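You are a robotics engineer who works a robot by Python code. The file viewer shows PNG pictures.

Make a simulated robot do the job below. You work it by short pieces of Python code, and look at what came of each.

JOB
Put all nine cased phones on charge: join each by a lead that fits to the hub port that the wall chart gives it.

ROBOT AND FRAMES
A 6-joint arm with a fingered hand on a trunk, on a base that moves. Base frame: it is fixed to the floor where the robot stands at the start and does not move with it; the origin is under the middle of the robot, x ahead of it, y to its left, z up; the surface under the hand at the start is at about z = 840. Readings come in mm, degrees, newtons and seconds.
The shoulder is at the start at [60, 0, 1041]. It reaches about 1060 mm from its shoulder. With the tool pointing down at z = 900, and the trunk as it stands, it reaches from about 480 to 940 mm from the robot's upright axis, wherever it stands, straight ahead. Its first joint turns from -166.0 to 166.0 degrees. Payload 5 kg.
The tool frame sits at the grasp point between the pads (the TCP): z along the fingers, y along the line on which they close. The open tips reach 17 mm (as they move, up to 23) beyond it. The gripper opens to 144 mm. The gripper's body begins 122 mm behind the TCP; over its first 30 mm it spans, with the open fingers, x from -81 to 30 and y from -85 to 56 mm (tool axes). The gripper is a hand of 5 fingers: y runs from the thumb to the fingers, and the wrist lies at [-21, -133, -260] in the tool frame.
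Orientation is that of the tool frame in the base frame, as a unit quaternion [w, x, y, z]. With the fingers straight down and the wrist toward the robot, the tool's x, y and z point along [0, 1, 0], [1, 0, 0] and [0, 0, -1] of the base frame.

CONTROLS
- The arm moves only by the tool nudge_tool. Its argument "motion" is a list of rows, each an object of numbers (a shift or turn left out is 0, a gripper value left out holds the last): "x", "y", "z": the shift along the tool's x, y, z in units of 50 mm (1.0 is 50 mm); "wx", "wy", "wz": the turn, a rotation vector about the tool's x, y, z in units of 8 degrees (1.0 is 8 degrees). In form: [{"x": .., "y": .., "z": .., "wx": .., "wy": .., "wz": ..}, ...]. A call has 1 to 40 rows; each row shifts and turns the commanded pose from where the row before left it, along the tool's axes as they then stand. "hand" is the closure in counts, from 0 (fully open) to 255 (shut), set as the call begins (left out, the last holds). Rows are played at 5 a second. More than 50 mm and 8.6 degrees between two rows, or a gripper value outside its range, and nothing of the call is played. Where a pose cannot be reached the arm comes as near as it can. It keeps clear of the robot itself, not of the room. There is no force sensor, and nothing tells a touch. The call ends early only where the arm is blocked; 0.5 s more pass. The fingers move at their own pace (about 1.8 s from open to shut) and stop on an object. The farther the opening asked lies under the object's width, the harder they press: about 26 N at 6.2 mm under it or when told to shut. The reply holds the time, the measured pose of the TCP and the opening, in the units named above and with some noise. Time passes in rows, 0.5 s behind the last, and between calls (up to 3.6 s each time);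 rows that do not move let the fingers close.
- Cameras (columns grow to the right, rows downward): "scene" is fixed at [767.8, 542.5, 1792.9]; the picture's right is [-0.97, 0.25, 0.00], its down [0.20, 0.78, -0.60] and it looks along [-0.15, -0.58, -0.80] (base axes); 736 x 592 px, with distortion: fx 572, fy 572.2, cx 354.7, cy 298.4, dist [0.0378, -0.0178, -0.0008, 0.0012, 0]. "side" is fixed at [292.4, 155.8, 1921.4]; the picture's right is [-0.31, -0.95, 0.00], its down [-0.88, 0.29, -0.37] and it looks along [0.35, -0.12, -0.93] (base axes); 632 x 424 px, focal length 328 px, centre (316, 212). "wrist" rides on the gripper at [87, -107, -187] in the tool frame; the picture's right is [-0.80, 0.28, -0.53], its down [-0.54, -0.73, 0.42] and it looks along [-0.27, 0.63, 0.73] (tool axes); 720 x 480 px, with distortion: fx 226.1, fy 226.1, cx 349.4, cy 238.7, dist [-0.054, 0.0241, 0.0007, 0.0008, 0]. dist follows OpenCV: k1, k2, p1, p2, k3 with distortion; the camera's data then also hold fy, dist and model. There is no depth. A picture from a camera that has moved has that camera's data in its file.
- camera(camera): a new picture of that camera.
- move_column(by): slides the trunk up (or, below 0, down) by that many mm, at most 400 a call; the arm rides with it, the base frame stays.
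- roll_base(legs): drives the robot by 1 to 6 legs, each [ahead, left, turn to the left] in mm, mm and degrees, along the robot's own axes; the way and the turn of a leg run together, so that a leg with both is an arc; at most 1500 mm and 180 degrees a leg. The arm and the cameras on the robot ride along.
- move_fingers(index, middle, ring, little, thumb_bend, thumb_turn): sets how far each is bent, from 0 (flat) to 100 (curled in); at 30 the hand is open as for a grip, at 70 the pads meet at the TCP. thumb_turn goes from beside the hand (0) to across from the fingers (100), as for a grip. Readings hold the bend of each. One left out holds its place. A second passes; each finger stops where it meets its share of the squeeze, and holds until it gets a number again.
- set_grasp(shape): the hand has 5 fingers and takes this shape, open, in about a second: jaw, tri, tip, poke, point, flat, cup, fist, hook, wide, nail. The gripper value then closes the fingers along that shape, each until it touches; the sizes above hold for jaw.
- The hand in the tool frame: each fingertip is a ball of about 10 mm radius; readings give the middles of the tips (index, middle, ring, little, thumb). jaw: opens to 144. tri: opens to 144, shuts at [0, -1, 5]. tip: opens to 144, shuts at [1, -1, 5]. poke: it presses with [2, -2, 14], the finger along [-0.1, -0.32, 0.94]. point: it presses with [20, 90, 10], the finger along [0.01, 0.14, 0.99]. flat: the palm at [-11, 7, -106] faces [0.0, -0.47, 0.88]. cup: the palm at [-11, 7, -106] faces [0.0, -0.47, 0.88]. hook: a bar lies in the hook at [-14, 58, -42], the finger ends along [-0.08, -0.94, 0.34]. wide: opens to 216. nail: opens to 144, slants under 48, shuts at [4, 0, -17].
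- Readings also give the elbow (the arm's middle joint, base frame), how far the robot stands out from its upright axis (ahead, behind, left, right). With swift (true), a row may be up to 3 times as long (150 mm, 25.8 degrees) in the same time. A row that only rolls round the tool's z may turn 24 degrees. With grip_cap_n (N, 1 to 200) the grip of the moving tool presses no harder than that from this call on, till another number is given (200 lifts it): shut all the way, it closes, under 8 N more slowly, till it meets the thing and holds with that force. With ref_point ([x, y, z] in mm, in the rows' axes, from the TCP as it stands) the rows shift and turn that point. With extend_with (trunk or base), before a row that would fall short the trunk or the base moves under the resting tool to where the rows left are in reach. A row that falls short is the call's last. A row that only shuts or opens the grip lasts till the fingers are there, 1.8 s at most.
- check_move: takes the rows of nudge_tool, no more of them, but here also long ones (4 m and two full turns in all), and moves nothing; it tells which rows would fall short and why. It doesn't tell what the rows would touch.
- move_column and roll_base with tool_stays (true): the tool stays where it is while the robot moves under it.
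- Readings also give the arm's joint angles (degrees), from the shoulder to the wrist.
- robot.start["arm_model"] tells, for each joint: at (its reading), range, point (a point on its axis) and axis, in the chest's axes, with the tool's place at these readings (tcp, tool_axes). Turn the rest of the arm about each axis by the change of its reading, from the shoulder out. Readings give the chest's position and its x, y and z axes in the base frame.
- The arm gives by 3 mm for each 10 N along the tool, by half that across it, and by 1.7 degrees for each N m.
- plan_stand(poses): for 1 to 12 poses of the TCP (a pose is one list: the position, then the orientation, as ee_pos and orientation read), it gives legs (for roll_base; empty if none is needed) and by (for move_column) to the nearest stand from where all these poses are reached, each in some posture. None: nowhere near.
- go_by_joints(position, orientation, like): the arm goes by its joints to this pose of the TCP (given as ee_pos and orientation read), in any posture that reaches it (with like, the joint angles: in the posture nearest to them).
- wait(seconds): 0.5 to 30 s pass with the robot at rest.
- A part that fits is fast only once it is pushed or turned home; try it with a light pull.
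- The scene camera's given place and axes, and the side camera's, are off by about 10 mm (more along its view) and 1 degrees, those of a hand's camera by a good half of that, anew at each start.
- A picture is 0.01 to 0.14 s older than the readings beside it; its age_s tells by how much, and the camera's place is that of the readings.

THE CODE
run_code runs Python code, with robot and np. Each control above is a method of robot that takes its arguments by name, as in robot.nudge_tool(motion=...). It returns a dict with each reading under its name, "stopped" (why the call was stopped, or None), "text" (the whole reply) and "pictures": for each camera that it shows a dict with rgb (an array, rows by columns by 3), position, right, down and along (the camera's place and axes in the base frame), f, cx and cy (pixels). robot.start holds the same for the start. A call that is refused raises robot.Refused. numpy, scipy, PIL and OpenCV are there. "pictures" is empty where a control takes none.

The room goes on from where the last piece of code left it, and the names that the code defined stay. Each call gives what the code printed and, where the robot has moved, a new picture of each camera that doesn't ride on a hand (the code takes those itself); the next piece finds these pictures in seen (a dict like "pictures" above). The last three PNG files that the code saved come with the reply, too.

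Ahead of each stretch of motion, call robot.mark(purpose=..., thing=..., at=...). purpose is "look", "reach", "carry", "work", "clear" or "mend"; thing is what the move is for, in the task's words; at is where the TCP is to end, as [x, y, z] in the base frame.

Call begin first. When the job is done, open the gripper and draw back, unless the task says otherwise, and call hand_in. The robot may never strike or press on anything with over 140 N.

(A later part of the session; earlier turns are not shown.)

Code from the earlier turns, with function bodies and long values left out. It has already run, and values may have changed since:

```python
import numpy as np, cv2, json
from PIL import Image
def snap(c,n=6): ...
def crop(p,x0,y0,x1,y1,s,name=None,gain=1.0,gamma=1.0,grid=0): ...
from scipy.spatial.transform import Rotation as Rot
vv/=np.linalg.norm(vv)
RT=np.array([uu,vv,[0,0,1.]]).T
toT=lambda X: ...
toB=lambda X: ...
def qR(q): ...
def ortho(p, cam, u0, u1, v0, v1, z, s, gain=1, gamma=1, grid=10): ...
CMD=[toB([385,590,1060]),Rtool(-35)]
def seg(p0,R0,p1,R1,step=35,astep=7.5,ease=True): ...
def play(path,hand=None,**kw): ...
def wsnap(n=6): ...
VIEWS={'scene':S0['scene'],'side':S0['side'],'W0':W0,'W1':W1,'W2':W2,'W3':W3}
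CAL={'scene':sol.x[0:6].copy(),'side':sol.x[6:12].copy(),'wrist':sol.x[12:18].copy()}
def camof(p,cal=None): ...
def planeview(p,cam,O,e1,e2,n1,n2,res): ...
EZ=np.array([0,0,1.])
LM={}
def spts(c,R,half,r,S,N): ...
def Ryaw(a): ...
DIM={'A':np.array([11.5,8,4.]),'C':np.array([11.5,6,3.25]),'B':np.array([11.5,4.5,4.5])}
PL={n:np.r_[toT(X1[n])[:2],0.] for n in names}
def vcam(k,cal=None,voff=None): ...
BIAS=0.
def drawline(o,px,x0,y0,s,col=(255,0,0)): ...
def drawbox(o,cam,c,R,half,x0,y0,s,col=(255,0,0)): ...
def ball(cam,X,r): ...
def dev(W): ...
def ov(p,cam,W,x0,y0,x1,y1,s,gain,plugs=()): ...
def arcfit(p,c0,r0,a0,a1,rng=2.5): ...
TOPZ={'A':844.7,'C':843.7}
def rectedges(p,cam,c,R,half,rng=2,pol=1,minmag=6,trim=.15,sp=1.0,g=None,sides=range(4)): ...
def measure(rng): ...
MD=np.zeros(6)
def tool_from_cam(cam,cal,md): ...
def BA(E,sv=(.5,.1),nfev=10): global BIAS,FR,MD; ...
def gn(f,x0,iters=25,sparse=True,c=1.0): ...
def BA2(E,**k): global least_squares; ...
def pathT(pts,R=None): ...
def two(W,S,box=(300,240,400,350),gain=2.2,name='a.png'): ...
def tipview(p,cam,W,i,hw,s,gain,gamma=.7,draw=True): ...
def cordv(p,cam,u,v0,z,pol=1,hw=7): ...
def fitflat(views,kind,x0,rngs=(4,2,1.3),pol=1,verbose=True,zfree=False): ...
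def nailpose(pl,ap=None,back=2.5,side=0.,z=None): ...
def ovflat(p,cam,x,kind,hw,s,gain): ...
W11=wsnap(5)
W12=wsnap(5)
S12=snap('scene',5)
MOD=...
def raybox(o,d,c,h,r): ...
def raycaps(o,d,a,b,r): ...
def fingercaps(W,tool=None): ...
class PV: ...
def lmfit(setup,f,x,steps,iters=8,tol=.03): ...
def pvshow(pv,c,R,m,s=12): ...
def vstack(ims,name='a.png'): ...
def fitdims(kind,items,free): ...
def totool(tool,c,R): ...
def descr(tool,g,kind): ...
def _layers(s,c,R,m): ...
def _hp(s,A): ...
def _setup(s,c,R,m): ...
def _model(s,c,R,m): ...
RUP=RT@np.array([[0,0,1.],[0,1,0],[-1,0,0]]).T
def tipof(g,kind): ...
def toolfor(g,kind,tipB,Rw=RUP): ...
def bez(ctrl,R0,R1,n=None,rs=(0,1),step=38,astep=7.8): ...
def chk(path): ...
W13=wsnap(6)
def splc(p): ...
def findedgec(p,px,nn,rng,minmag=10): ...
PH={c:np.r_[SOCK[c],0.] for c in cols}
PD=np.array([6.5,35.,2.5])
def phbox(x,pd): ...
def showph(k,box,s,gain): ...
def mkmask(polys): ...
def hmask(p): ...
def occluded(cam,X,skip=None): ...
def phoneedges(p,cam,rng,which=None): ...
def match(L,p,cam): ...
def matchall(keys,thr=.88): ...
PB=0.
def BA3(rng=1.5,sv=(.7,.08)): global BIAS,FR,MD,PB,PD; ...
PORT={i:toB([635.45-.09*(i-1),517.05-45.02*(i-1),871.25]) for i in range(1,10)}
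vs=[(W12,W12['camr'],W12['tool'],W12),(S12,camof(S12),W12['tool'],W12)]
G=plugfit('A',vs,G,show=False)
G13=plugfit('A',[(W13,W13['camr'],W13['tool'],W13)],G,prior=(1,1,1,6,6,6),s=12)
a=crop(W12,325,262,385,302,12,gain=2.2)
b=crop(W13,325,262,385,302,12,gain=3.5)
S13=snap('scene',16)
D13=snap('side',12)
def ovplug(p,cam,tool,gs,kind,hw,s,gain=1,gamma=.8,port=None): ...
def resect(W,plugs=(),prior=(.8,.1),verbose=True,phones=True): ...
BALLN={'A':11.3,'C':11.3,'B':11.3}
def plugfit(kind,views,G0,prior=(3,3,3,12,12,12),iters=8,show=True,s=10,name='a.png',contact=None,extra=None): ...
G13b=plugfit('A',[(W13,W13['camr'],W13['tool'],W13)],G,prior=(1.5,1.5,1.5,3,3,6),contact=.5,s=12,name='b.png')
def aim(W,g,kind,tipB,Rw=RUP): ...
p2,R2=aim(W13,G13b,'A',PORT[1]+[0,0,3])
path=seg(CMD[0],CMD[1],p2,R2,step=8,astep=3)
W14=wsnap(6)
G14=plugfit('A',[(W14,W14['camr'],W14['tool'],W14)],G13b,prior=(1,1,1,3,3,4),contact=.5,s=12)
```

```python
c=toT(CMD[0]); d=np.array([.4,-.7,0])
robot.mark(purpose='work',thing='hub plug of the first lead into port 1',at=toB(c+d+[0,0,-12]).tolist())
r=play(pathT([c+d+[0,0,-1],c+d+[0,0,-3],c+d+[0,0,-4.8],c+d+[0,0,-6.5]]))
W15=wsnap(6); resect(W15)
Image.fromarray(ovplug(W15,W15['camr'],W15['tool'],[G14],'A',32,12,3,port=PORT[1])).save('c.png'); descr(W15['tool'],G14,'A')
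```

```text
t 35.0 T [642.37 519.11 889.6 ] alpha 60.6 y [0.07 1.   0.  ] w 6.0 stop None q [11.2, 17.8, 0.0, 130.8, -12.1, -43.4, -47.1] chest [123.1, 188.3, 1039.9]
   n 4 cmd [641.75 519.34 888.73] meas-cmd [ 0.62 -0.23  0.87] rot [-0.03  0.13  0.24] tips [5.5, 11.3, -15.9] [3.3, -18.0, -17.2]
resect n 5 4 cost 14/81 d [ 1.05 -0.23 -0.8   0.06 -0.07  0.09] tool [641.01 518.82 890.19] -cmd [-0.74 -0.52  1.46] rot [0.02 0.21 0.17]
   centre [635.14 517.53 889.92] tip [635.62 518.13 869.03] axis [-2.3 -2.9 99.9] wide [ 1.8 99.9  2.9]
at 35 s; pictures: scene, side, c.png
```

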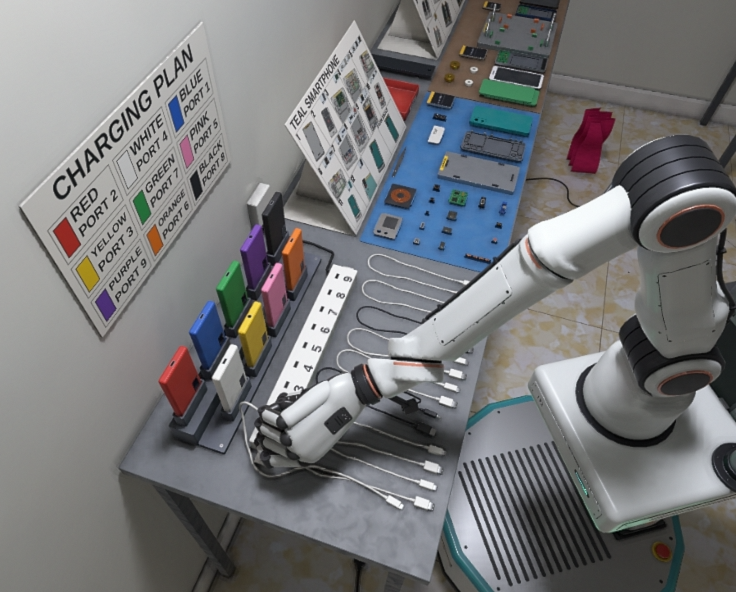

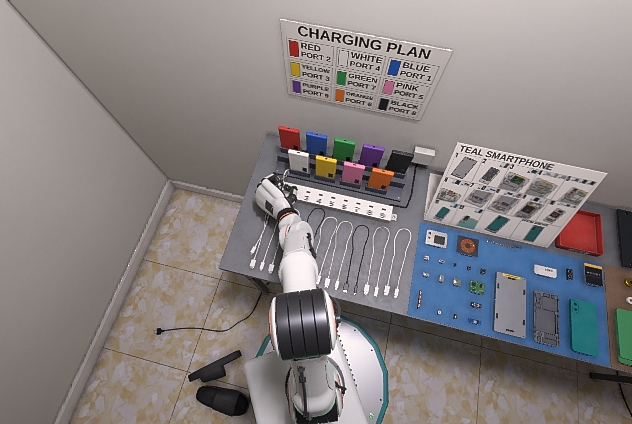

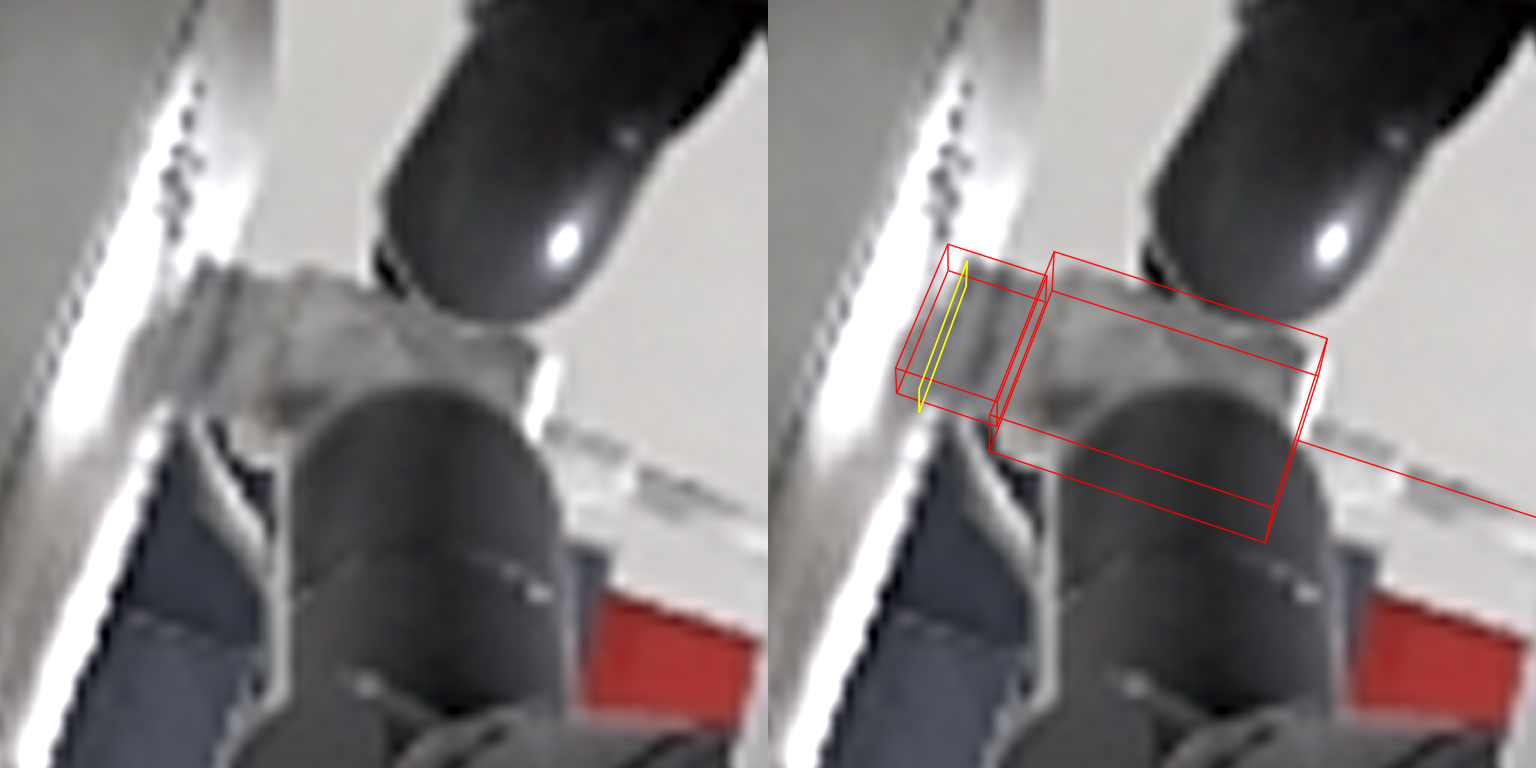

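```python
c=toT(CMD[0]); d=np.array([0,-.4,0])
r=play(pathT([c+d+[0,0,-1.7],c+d+[0,0,-3.5]]))
W16=wsnap(6); resect(W16)
Image.fromarray(ovplug(W16,W16['camr'],W16['tool'],[G14],'A',32,12,3,port=PORT[1])).save('c.png'); descr(W16['tool'],G14,'A')
```

```text
t 35.6 T [642.53 520.52 887.8 ] alpha 60.7 y [0.07 1.   0.  ] w 6.1 stop None q [11.3, 18.1, 0.0, 130.9, -11.8, -43.9, -47.1] chest [122.8, 188.4, 1040.0]
   n 2 cmd [641.75 518.94 885.23] meas-cmd [0.78 1.58 2.57] rot [0.14 0.08 0.22] tips [3.8, 11.8, -15.0] [3.3, -18.0, -17.2]
resect n 5 4 cost 10/82 d [ 0.51 -0.57 -0.99  0.01 -0.12  0.04] tool [640.85 518.87 888.99] -cmd [-0.9  -0.07  3.76] rot [0.1  0.17 0.23]
   centre [634.99 517.57 888.72] tip [635.48 518.2  867.83] axis [-2.4 -3.  99.9] wide [ 1.7 99.9  3.1]
at 36 s; pictures: scene, side, c.png
```

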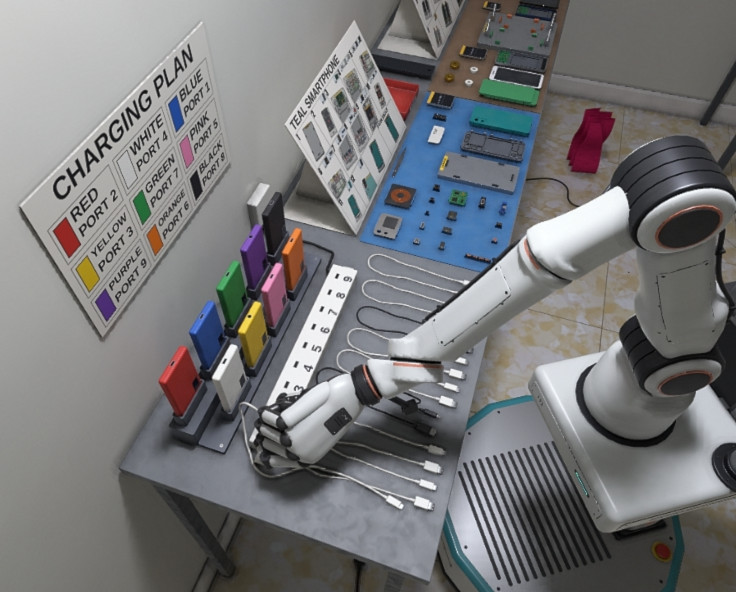

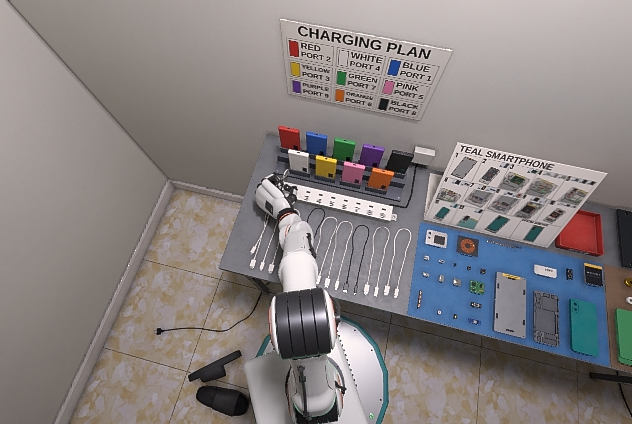

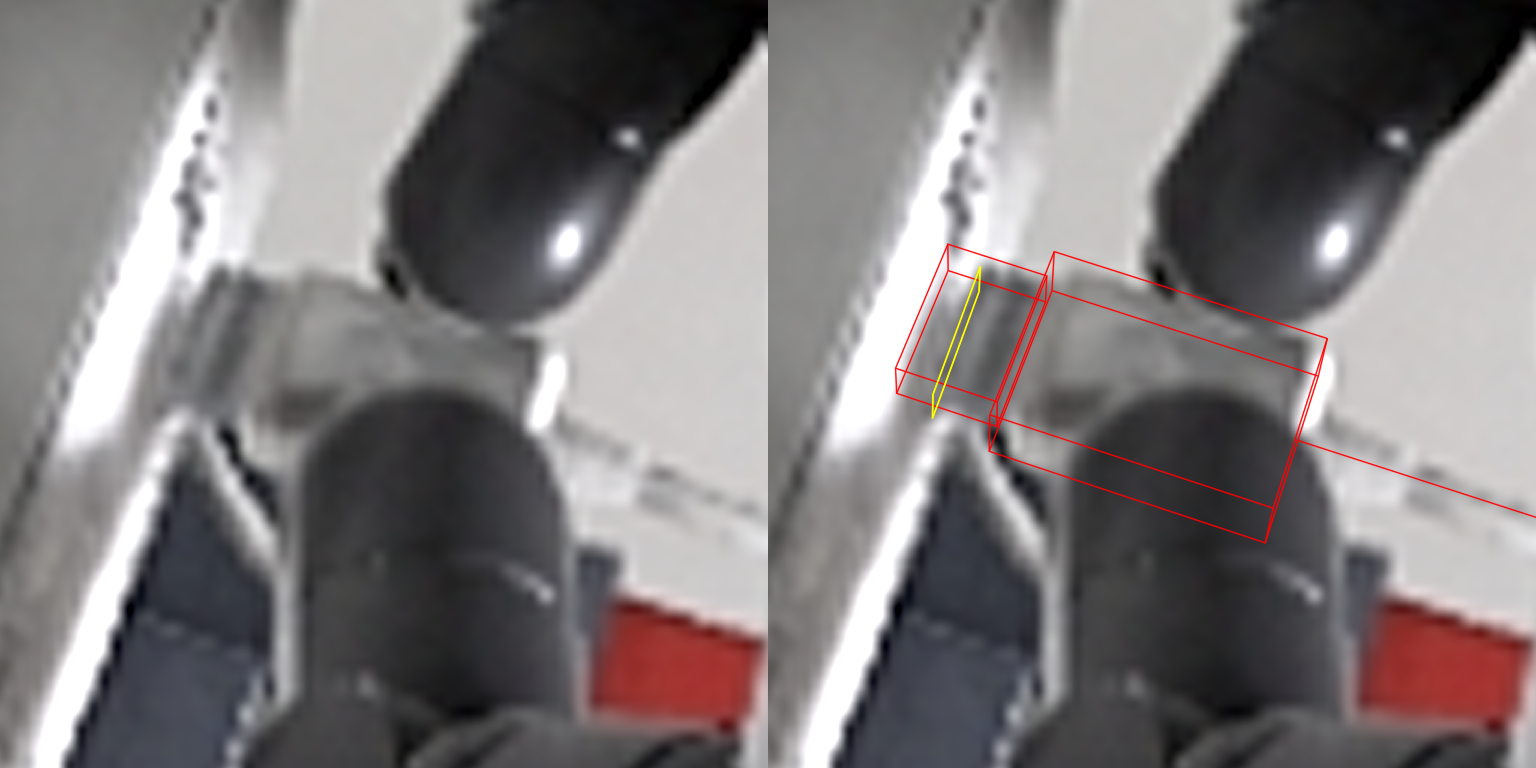

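```python
def portview(k,i,gain,gamma,s=14):
    X=PORT[i]; T=toT(X); return ortho(VIEWS[k],vcam(k),T[0]-9,T[0]+9,T[1]-13,T[1]+13,T[2],s,gain=gain,gamma=gamma,grid=0)
r1=np.hstack([portview('W2',1,2,1),portview('W2',1,8,.7),portview('scene',1,1,1),portview('scene',1,3,.7)])
r2=np.hstack([portview('W1',4,2,1),portview('W1',4,6,.7),portview('W0',8,2,1),portview('W0',8,6,.7)])
def upview(W,gain,s=14,u=None):
    T=toT(PORT[1]); o=planeview(W,W['camr'],toB([T[0]-2.3,T[1]+16,T[2]+36]),-vv,-EZ,32*s,42*s,1/s); o=(np.clip(o*gain/255,0,1)**.8*255).astype(np.uint8)
    cv2.line(o,(0,36*s),(40,36*s),(255,255,0),1)
    for k in range(0,36,2): cv2.line(o,(0,(36-k)*s),(10,(36-k)*s),(255,0,0),1)
    cv2.line(o,(int(9.9*s),37*s),(int(9.9*s),40*s),(255,255,0),1); cv2.line(o,(int(22.1*s),37*s),(int(22.1*s),40*s),(255,255,0),1)
    return o
vstack([r1,r2,np.hstack([upview(W,2.8) for W in (W14,W15,W16)])]); Image.open('a.png').save('b.png')
```

```text
at 36 s; pictures: a.png, b.png
```

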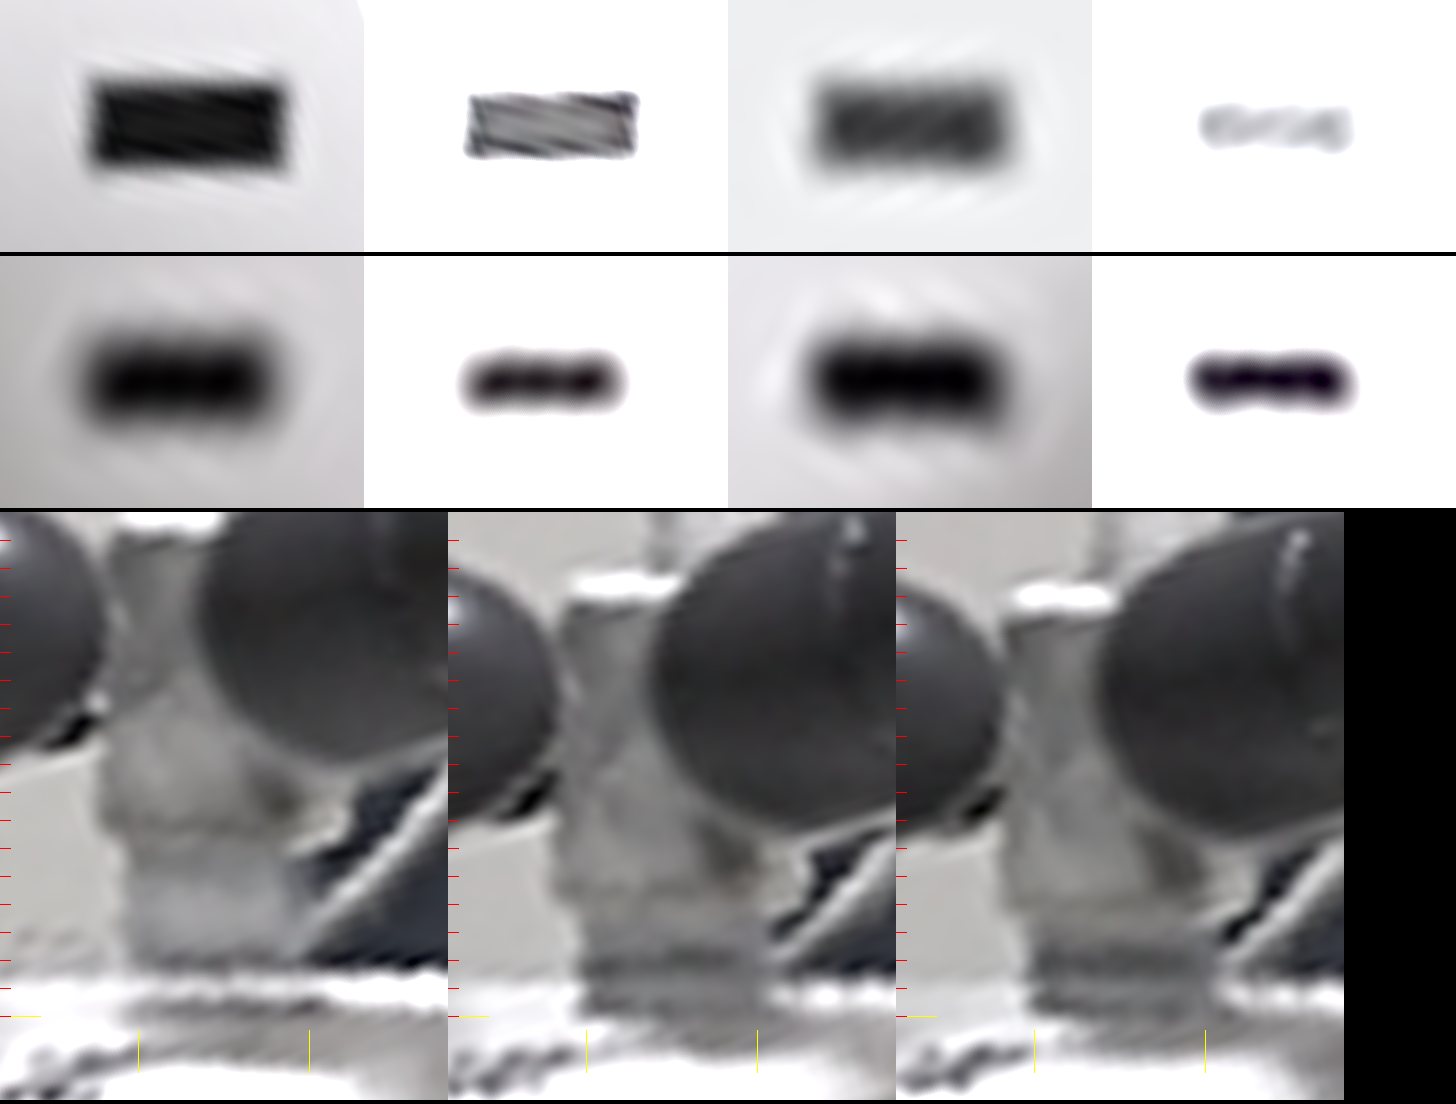

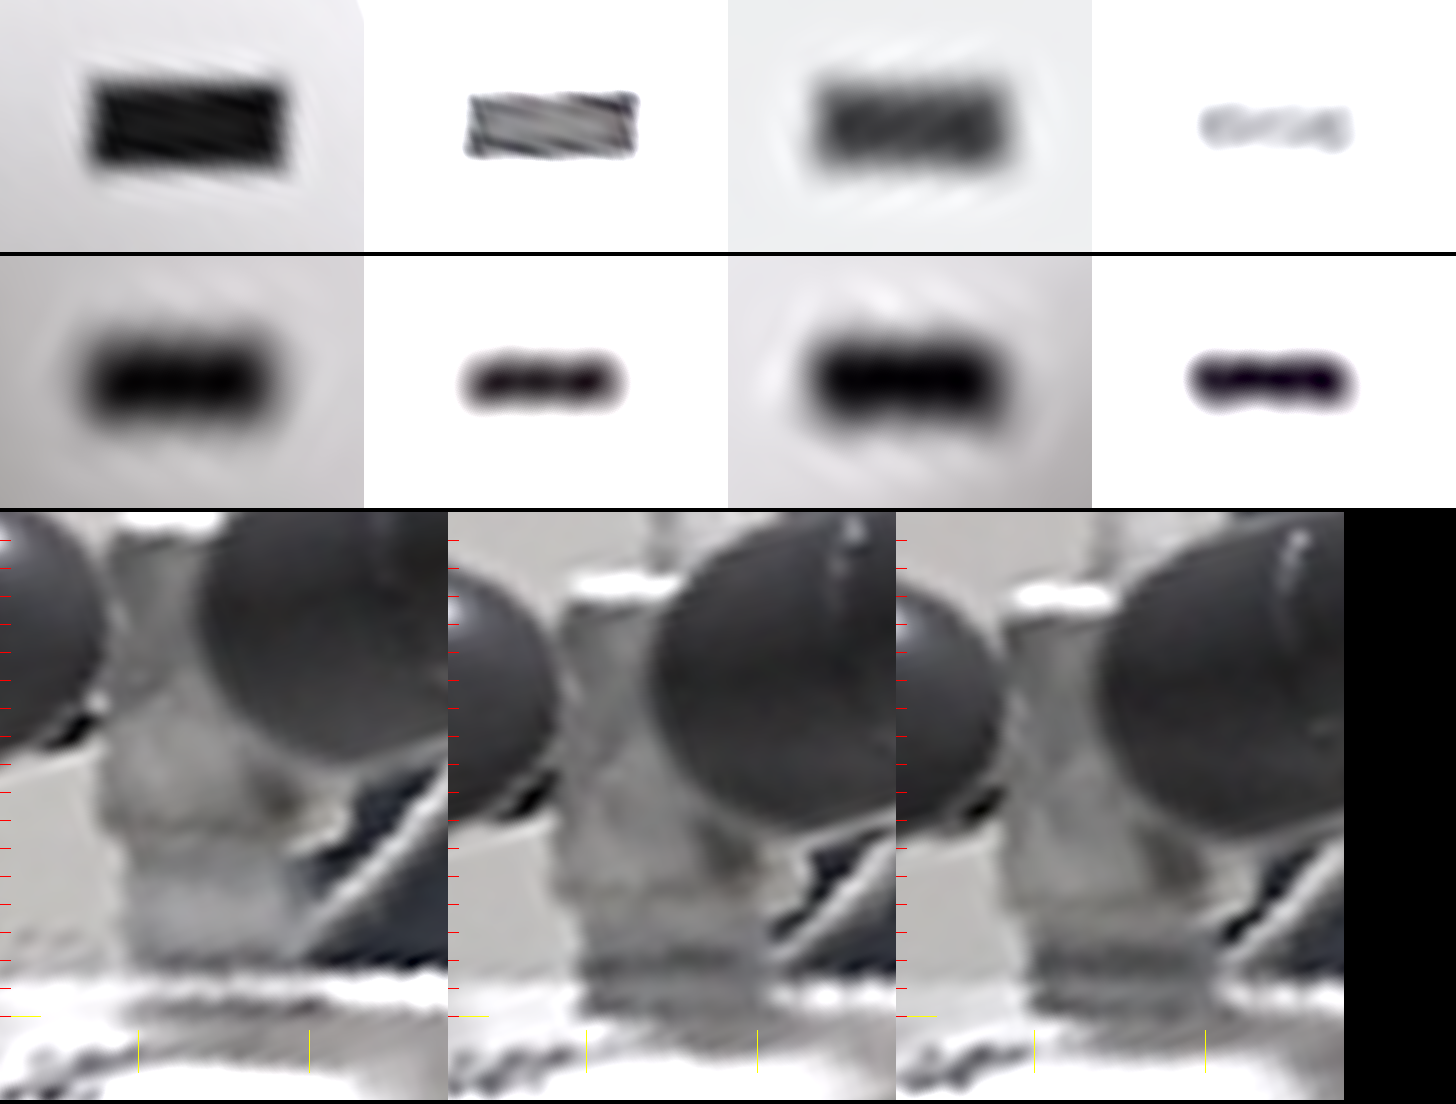

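```python
c=toT(CMD[0])
r=play(pathT([c+[0,0,4],c+[0,-.3,7.5]]))
W17=wsnap(6); resect(W17)
G17=plugfit('A',[(W17,W17['camr'],W17['tool'],W17)],G14,prior=(1,1,1,3,3,4),contact=.5,s=12); descr(W17['tool'],G17,'A')
def upview(W,X,gain=2.8,s=14,hw=6.15,du=2.3,g=None,kind='A'):
    T=toT(X); o=planeview(W,W['camr'],toB([T[0]-du,T[1]+16,T[2]+38]),-vv,-EZ,32*s,46*s,1/s); o=(np.clip(o*gain/255,0,1)**.8*255).astype(np.uint8)
    cv2.line(o,(0,38*s),(40,38*s),(255,255,0),1)
    for k in range(0,38,2): cv2.line(o,(0,(38-k)*s),(10,(38-k)*s),(255,0,0),1)
    C=toT(W['camr'].pos); sh=2*du*(T[1]-C[1])/(T[0]-C[0])
    for x in (16-hw,16+hw+sh): cv2.line(o,(int(x*s),int(39*s)),(int(x*s),int(42*s)),(255,0,255),1)
    return o
Image.fromarray(np.hstack([upview(W,PORT[1]) for W in (W14,W16,W17)])).save('b.png')
```

```text
t 36.5 T [640.6  517.25 891.6 ] alpha 60.6 y [0.07 1.   0.  ] w 5.7 stop None q [11.4, 17.2, 0.0, 131.0, -12.8, -42.9, -46.7] chest [123.2, 188.3, 1039.8]
   n 2 cmd [641.75 518.64 892.73] meas-cmd [-1.15 -1.39 -1.13] rot [0.02 0.15 0.15] tips [3.8, 11.8, -15.0] [3.3, -18.0, -17.2]
resect n 5 4 cost 17/80 d [ 1.33  0.18 -0.01  0.03 -0.03  0.05] tool [640.43 517.3  892.83] -cmd [-1.32 -1.34  0.1 ] rot [-0.02  0.31  0.13]
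plugfit d [ 0.27  0.22 -0.96 -0.06 -0.27  1.84] cost 3.64 c [ 2.33 -1.46 -4.21] tip [20.26 -1.52  6.54] balls [ 4.33 13.77  9.28] [  5.81 -15.91  12.52]
   centre [635.52 516.2  892.87] tip [636.05 516.12 871.98] axis [ -2.5   0.4 100. ] wide [  2.  100.   -0.3]
at 36 s; pictures: scene, side, b.png
```

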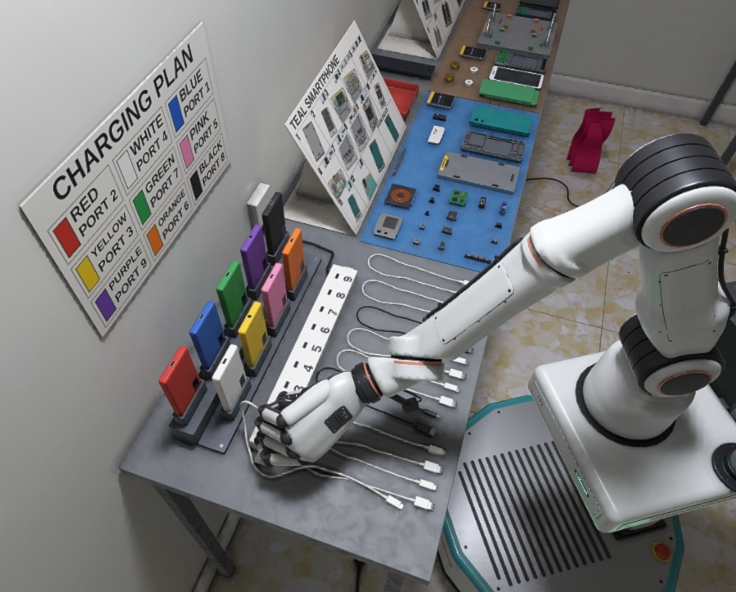

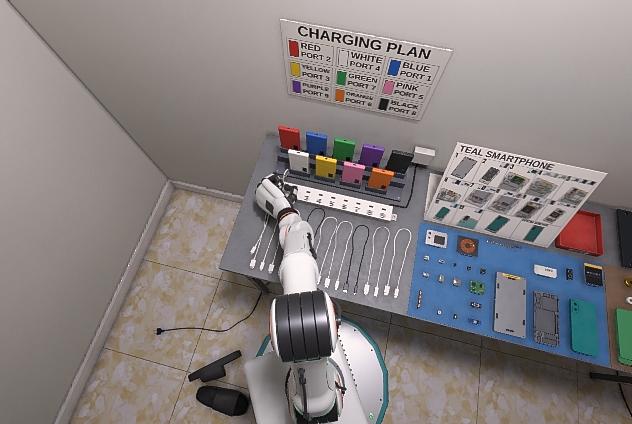

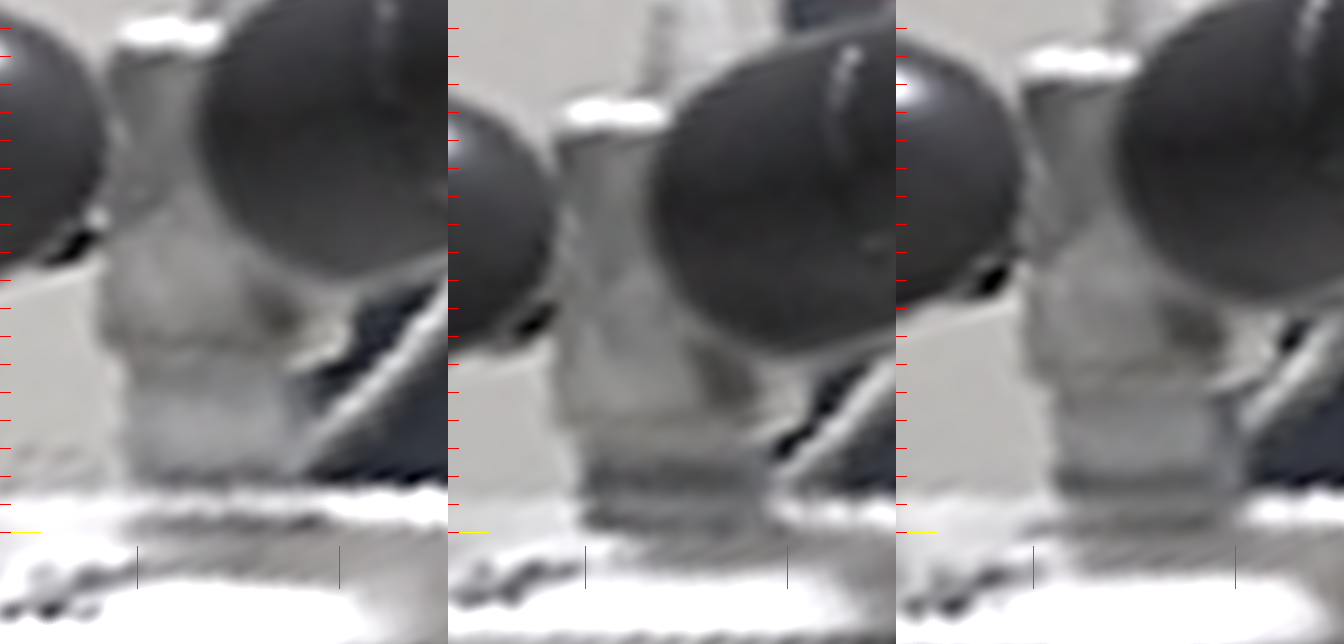

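```python
c=toT(CMD[0]); d=np.array([-.5,.5,0])
r=play(pathT([c+d,c+d+[0,0,-1.2],c+d+[0,0,-2.4],c+d+[0,0,-3.6],c+d+[0,0,-4.8]]))
W18=wsnap(6); resect(W18); descr(W18['tool'],G17,'A')
Image.fromarray(np.hstack([upview(W,PORT[1]) for W in (W16,W17,W18)])).save('b.png')
```

```text
t 38.0 T [641.88 519.14 888.9 ] alpha 60.6 y [0.07 1.   0.  ] w 5.9 stop None q [11.3, 17.7, 0.0, 131.1, -12.1, -43.6, -47.0] chest [123.1, 188.3, 1039.9]
   n 5 cmd [641.25 519.14 887.93] meas-cmd [0.63 0.01 0.97] rot [-0.03  0.13  0.24] tips [3.8, 11.8, -15.0] [4.2, -18.1, -17.3]
resect n 5 4 cost 17/79 d [ 0.5   0.39 -1.55 -0.01 -0.11  0.11] tool [639.42 518.27 889.68] -cmd [-1.83 -0.87  1.75] rot [0.04 0.29 0.22]
   centre [634.52 517.16 889.71] tip [635.05 517.11 868.82] axis [ -2.6   0.3 100. ] wide [  1.9 100.   -0.2]
at 38 s; pictures: scene, side, b.png
```

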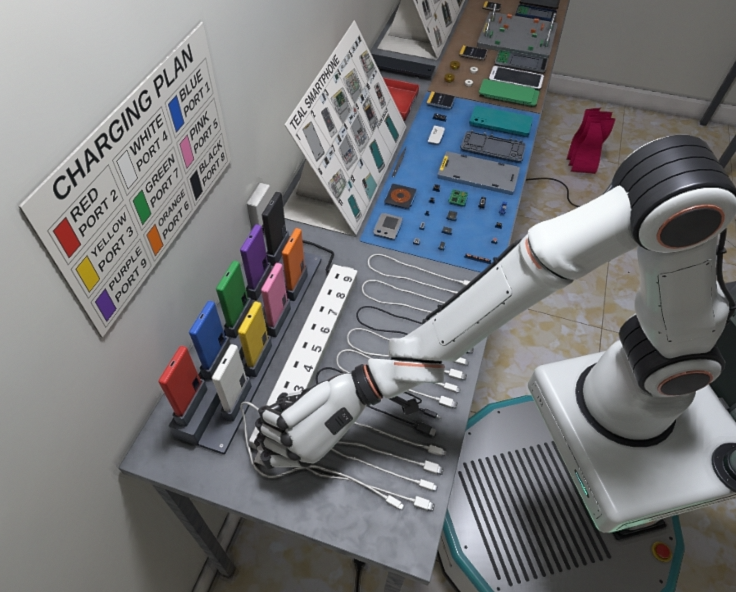

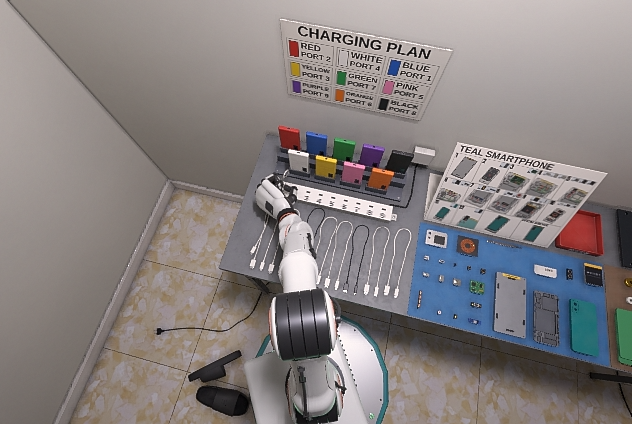

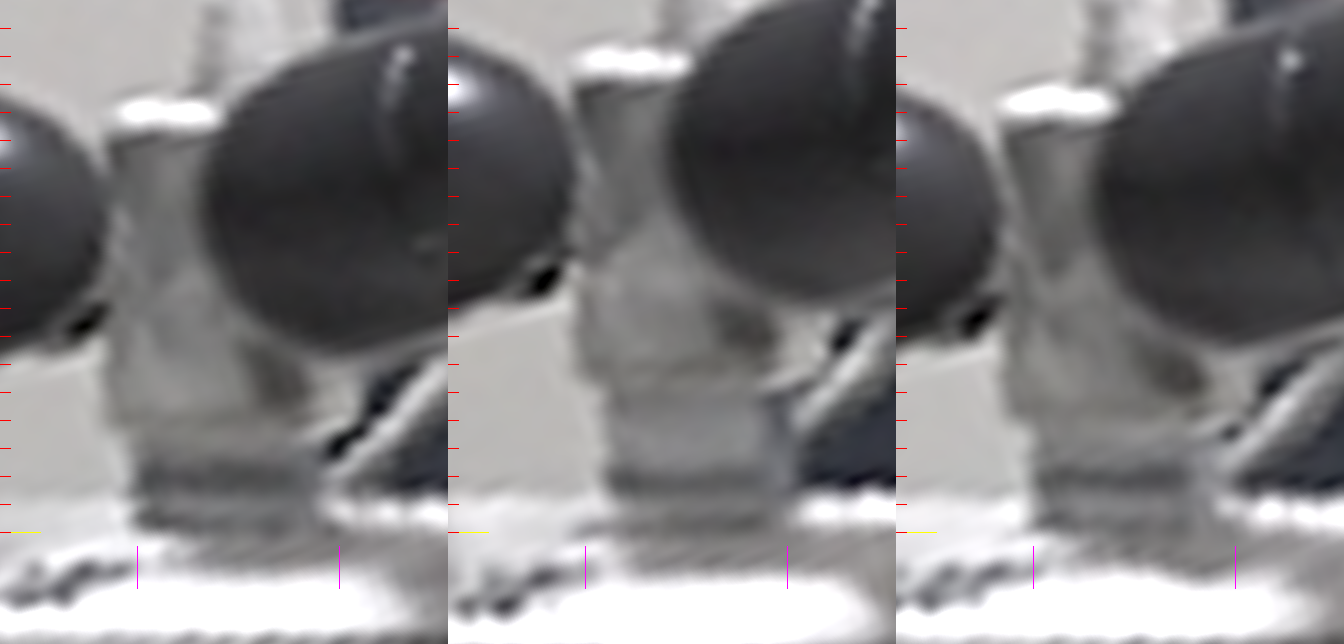

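```python
c=toT(CMD[0]); d=np.array([-2.4,-1.4,0])
r=play(pathT([c+d*k+[0,0,.4] for k in (.25,.5,.75,1)]))
W19=wsnap(6); resect(W19); descr(W19['tool'],G17,'A')
Image.fromarray(np.hstack([upview(W,PORT[1]) for W in (W17,W18,W19)])).save('b.png')
```

```text
t 39.1 T [639.81 517.92 889.5 ] alpha 60.6 y [0.07 1.   0.  ] w 5.5 stop None q [11.4, 17.5, 0.0, 131.4, -12.0, -43.8, -47.0] chest [123.2, 188.4, 1039.9]
   n 4 cmd [638.85 517.74 888.33] meas-cmd [0.96 0.19 1.17] rot [-0.03  0.13  0.24] tips [4.0, 12.7, -14.4] [4.2, -17.4, -17.4]
resect n 4 4 cost 7/80 d [ 0.59  0.11 -1.05  0.03 -0.1   0.  ] tool [638.62 517.44 889.4 ] -cmd [-0.23 -0.3   1.06] rot [0.02 0.15 0.17]
   centre [633.72 516.34 889.42] tip [634.3  516.27 868.53] axis [ -2.8   0.3 100. ] wide [  2.  100.   -0.3]
at 39 s; pictures: scene, side, b.png
```

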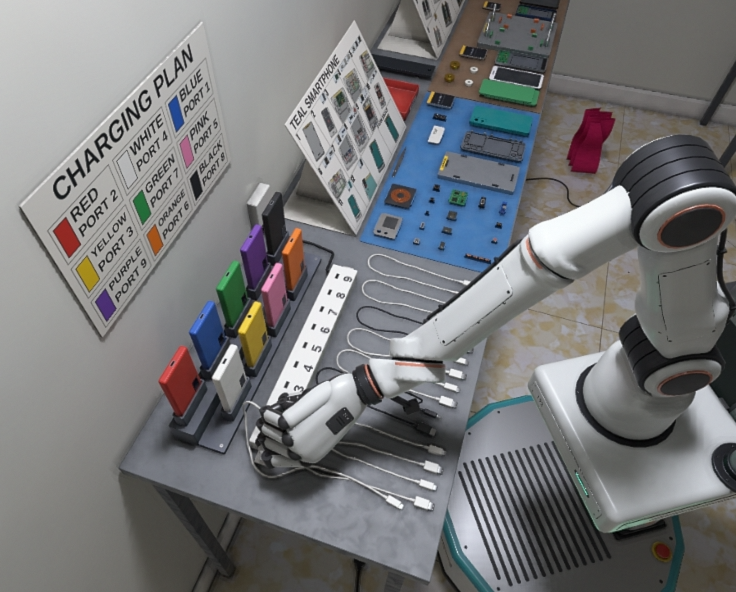

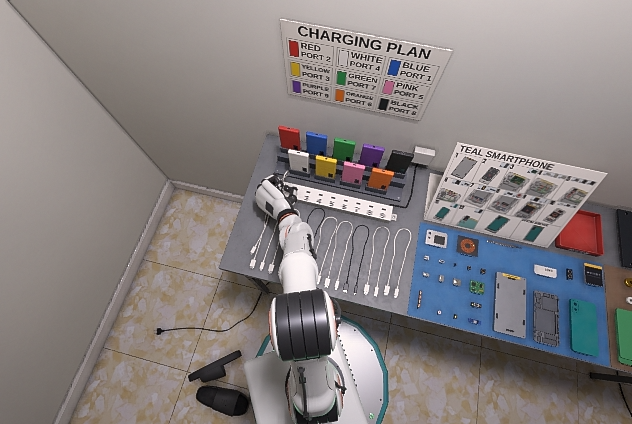

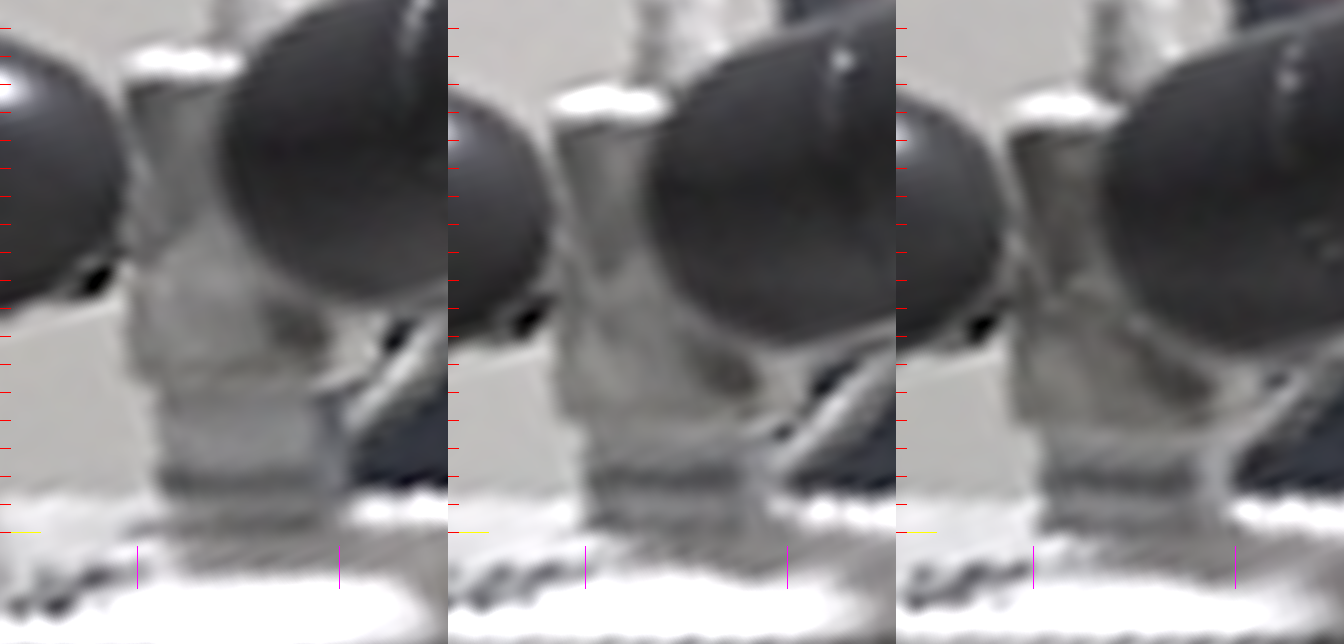

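```python
c=toT(CMD[0])
r=play(pathT([c+[.6,.2,-1.2],c+[.8,.2,-2.5]]))
W20=wsnap(6); resect(W20); descr(W20['tool'],G17,'A')
Image.fromarray(np.hstack([upview(W,PORT[1]) for W in (W18,W19,W20)])).save('b.png')
```

```text
t 39.7 T [640.21 519.14 888.  ] alpha 60.7 y [0.07 1.   0.  ] w 5.6 stop None q [11.4, 17.7, 0.0, 131.3, -11.9, -43.9, -47.0] chest [123.0, 188.4, 1039.9]
   n 2 cmd [639.65 517.94 885.83] meas-cmd [0.56 1.2  2.17] rot [0.14 0.08 0.22] tips [4.0, 12.7, -14.4] [4.2, -17.4, -17.4]
resect n 5 4 cost 13/79 d [ 0.39  0.01 -0.07  0.13 -0.18  0.14] tool [638.64 517.62 889.25] -cmd [-1.01 -0.32  3.42] rot [0.03 0.21 0.14]
   centre [633.74 516.52 889.28] tip [634.3  516.46 868.39] axis [ -2.7   0.3 100. ] wide [  2.  100.   -0.2]
at 40 s; pictures: scene, side, b.png
```

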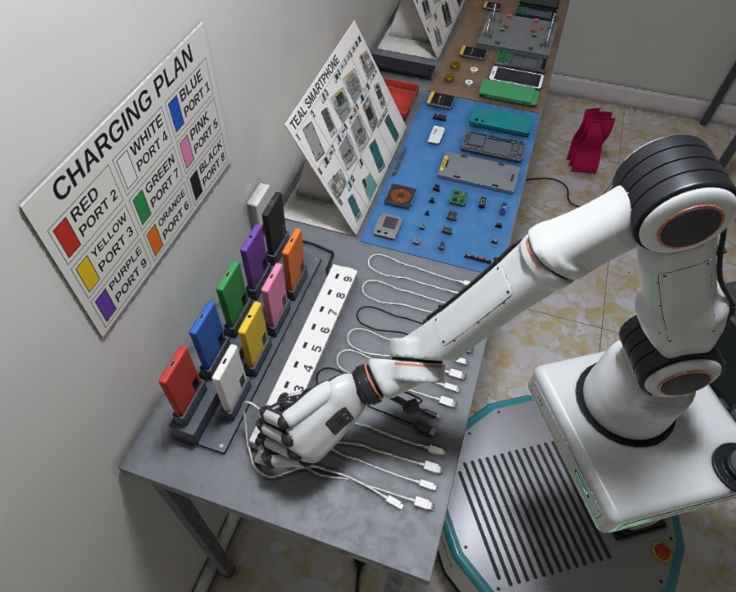

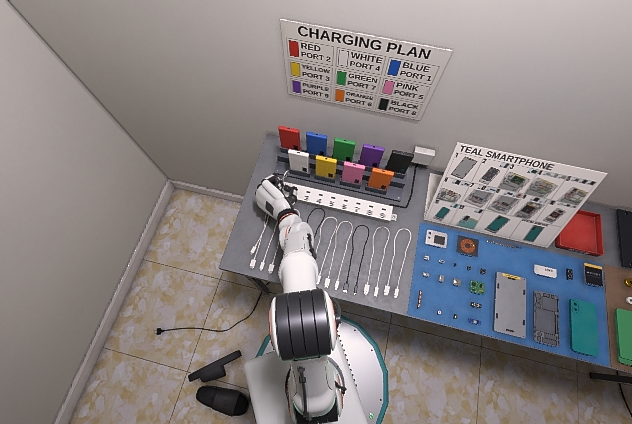

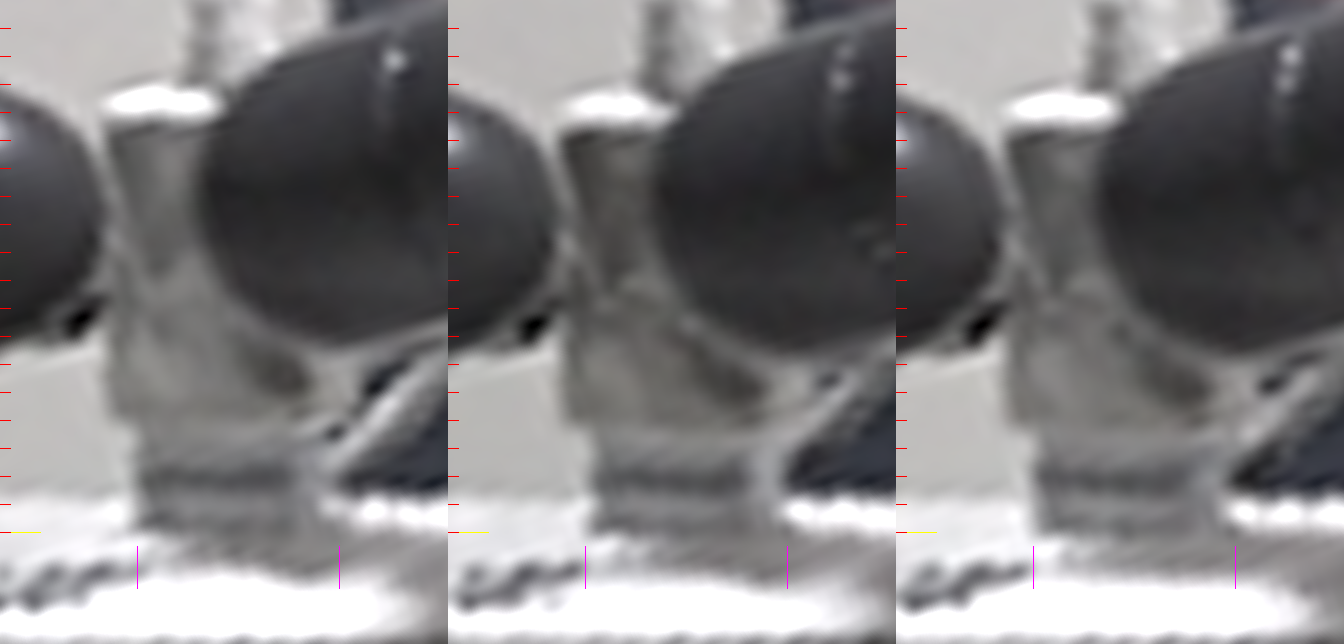

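```python
def about(pivB,rvT,shift=(0,0,0),base=None):
    p,R=base or CMD; Q=Rot.from_rotvec(toB(np.radians(rvT))).as_matrix()
    return pivB+Q@(p-pivB)+toB(shift),Q@R
B0=[CMD[0].copy(),CMD[1].copy()]; piv=CMD[0]+CMD[1]@tipof(G17,'A')
r=play([about(piv,[0,1,-2.5],base=B0),about(piv,[0,2,-5],base=B0)])
W21=wsnap(6); resect(W21); descr(W21['tool'],G17,'A')
Image.fromarray(np.hstack([upview(W,PORT[1]) for W in (W19,W20,W21)])).save('b.png')
```

```text
t 40.4 T [641.25 517.9  887.9 ] alpha 58.6 y [ 0.16  0.99 -0.  ] w 4.9 stop None q [8.5, 17.2, 0.0, 130.6, -2.9, -39.3, -52.4] chest [123.0, 188.6, 1039.9]
   n 2 cmd [640.46 517.53 885.67] meas-cmd [0.79 0.37 2.23] rot [ 0.   -0.11  0.31] tips [4.0, 12.4, -14.6] [2.4, -18.2, -17.0]
resect n 5 4 cost 17/80 d [ 0.32  0.65  0.02  0.09 -0.02  0.05] tool [639.7  517.69 888.47] -cmd [-0.76  0.16  2.8 ] rot [ 0.06 -0.02  0.3 ]
   centre [634.73 517.01 888.65] tip [634.64 516.93 867.75] axis [  0.4   0.4 100. ] wide [10.4 99.5 -0.4]
at 40 s; pictures: scene, side, b.png
```

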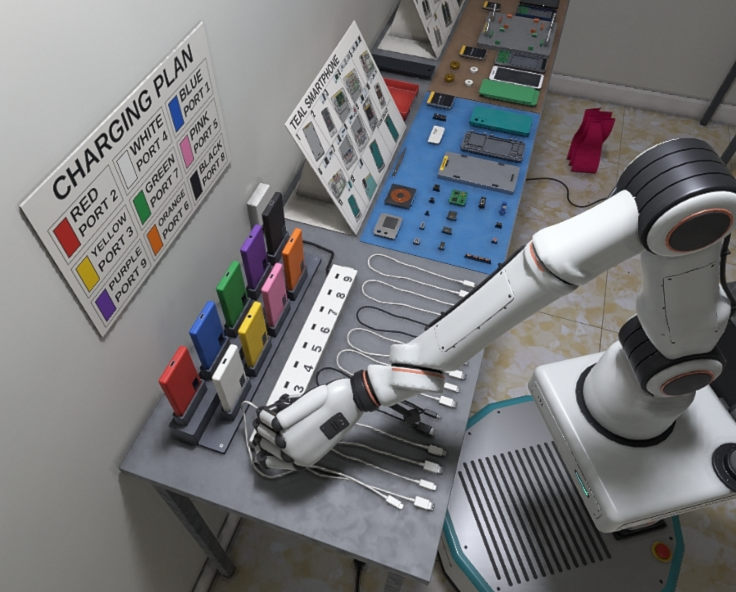

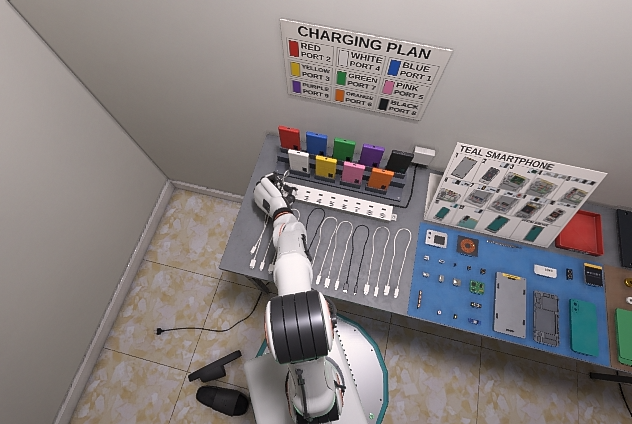

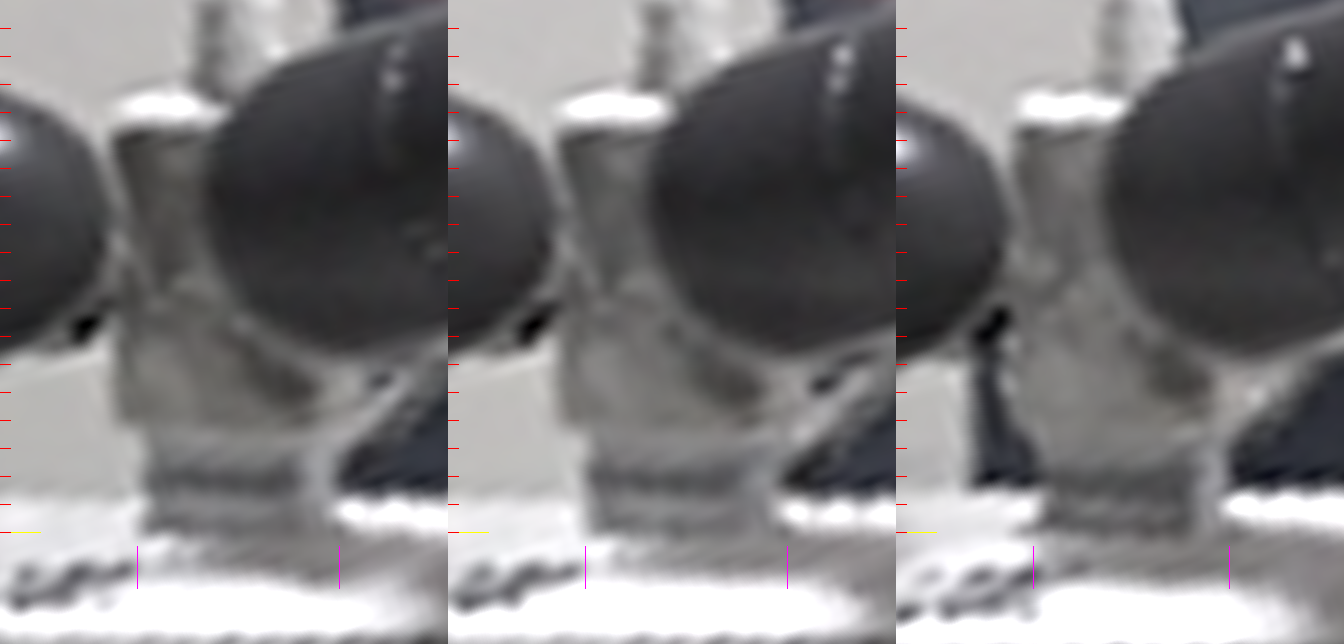

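```python
r=play([about(piv,[0,2,-1.5],base=B0),about(piv,[0,2,2],base=B0),about(piv,[0,2,5.5],base=B0)])
W22=wsnap(6); resect(W22); descr(W22['tool'],G17,'A')
Image.fromarray(np.hstack([upview(W,PORT[1]) for W in (W20,W21,W22)])).save('b.png')
crop(W22,0,0,720,480,2,'a.png',gain=2)
```

```text
t 41.4 T [640.89 517.91 887.8 ] alpha 58.7 y [-0.02  1.   -0.  ] w 5.0 stop None q [14.9, 17.8, 0.0, 129.6, -27.5, -43.5, -37.1] chest [123.0, 188.2, 1039.9]
   n 3 cmd [640.24 518.38 885.67] meas-cmd [ 0.64 -0.47  2.13] rot [-0.15  0.06  0.27] tips [4.3, 13.0, -14.5] [4.3, -18.3, -16.9]
resect n 4 4 cost 8/85 d [ 0.17 -0.71 -1.3   0.02 -0.06 -0.03] tool [639.67 517.72 888.24] -cmd [-0.57 -0.66  2.57] rot [-0.15  0.02  0.09]
   centre [634.9  516.16 888.43] tip [634.81 516.05 867.53] axis [  0.4   0.5 100. ] wide [-7.5 99.7 -0.5]
at 41 s; pictures: scene, side, b.png, a.png
```

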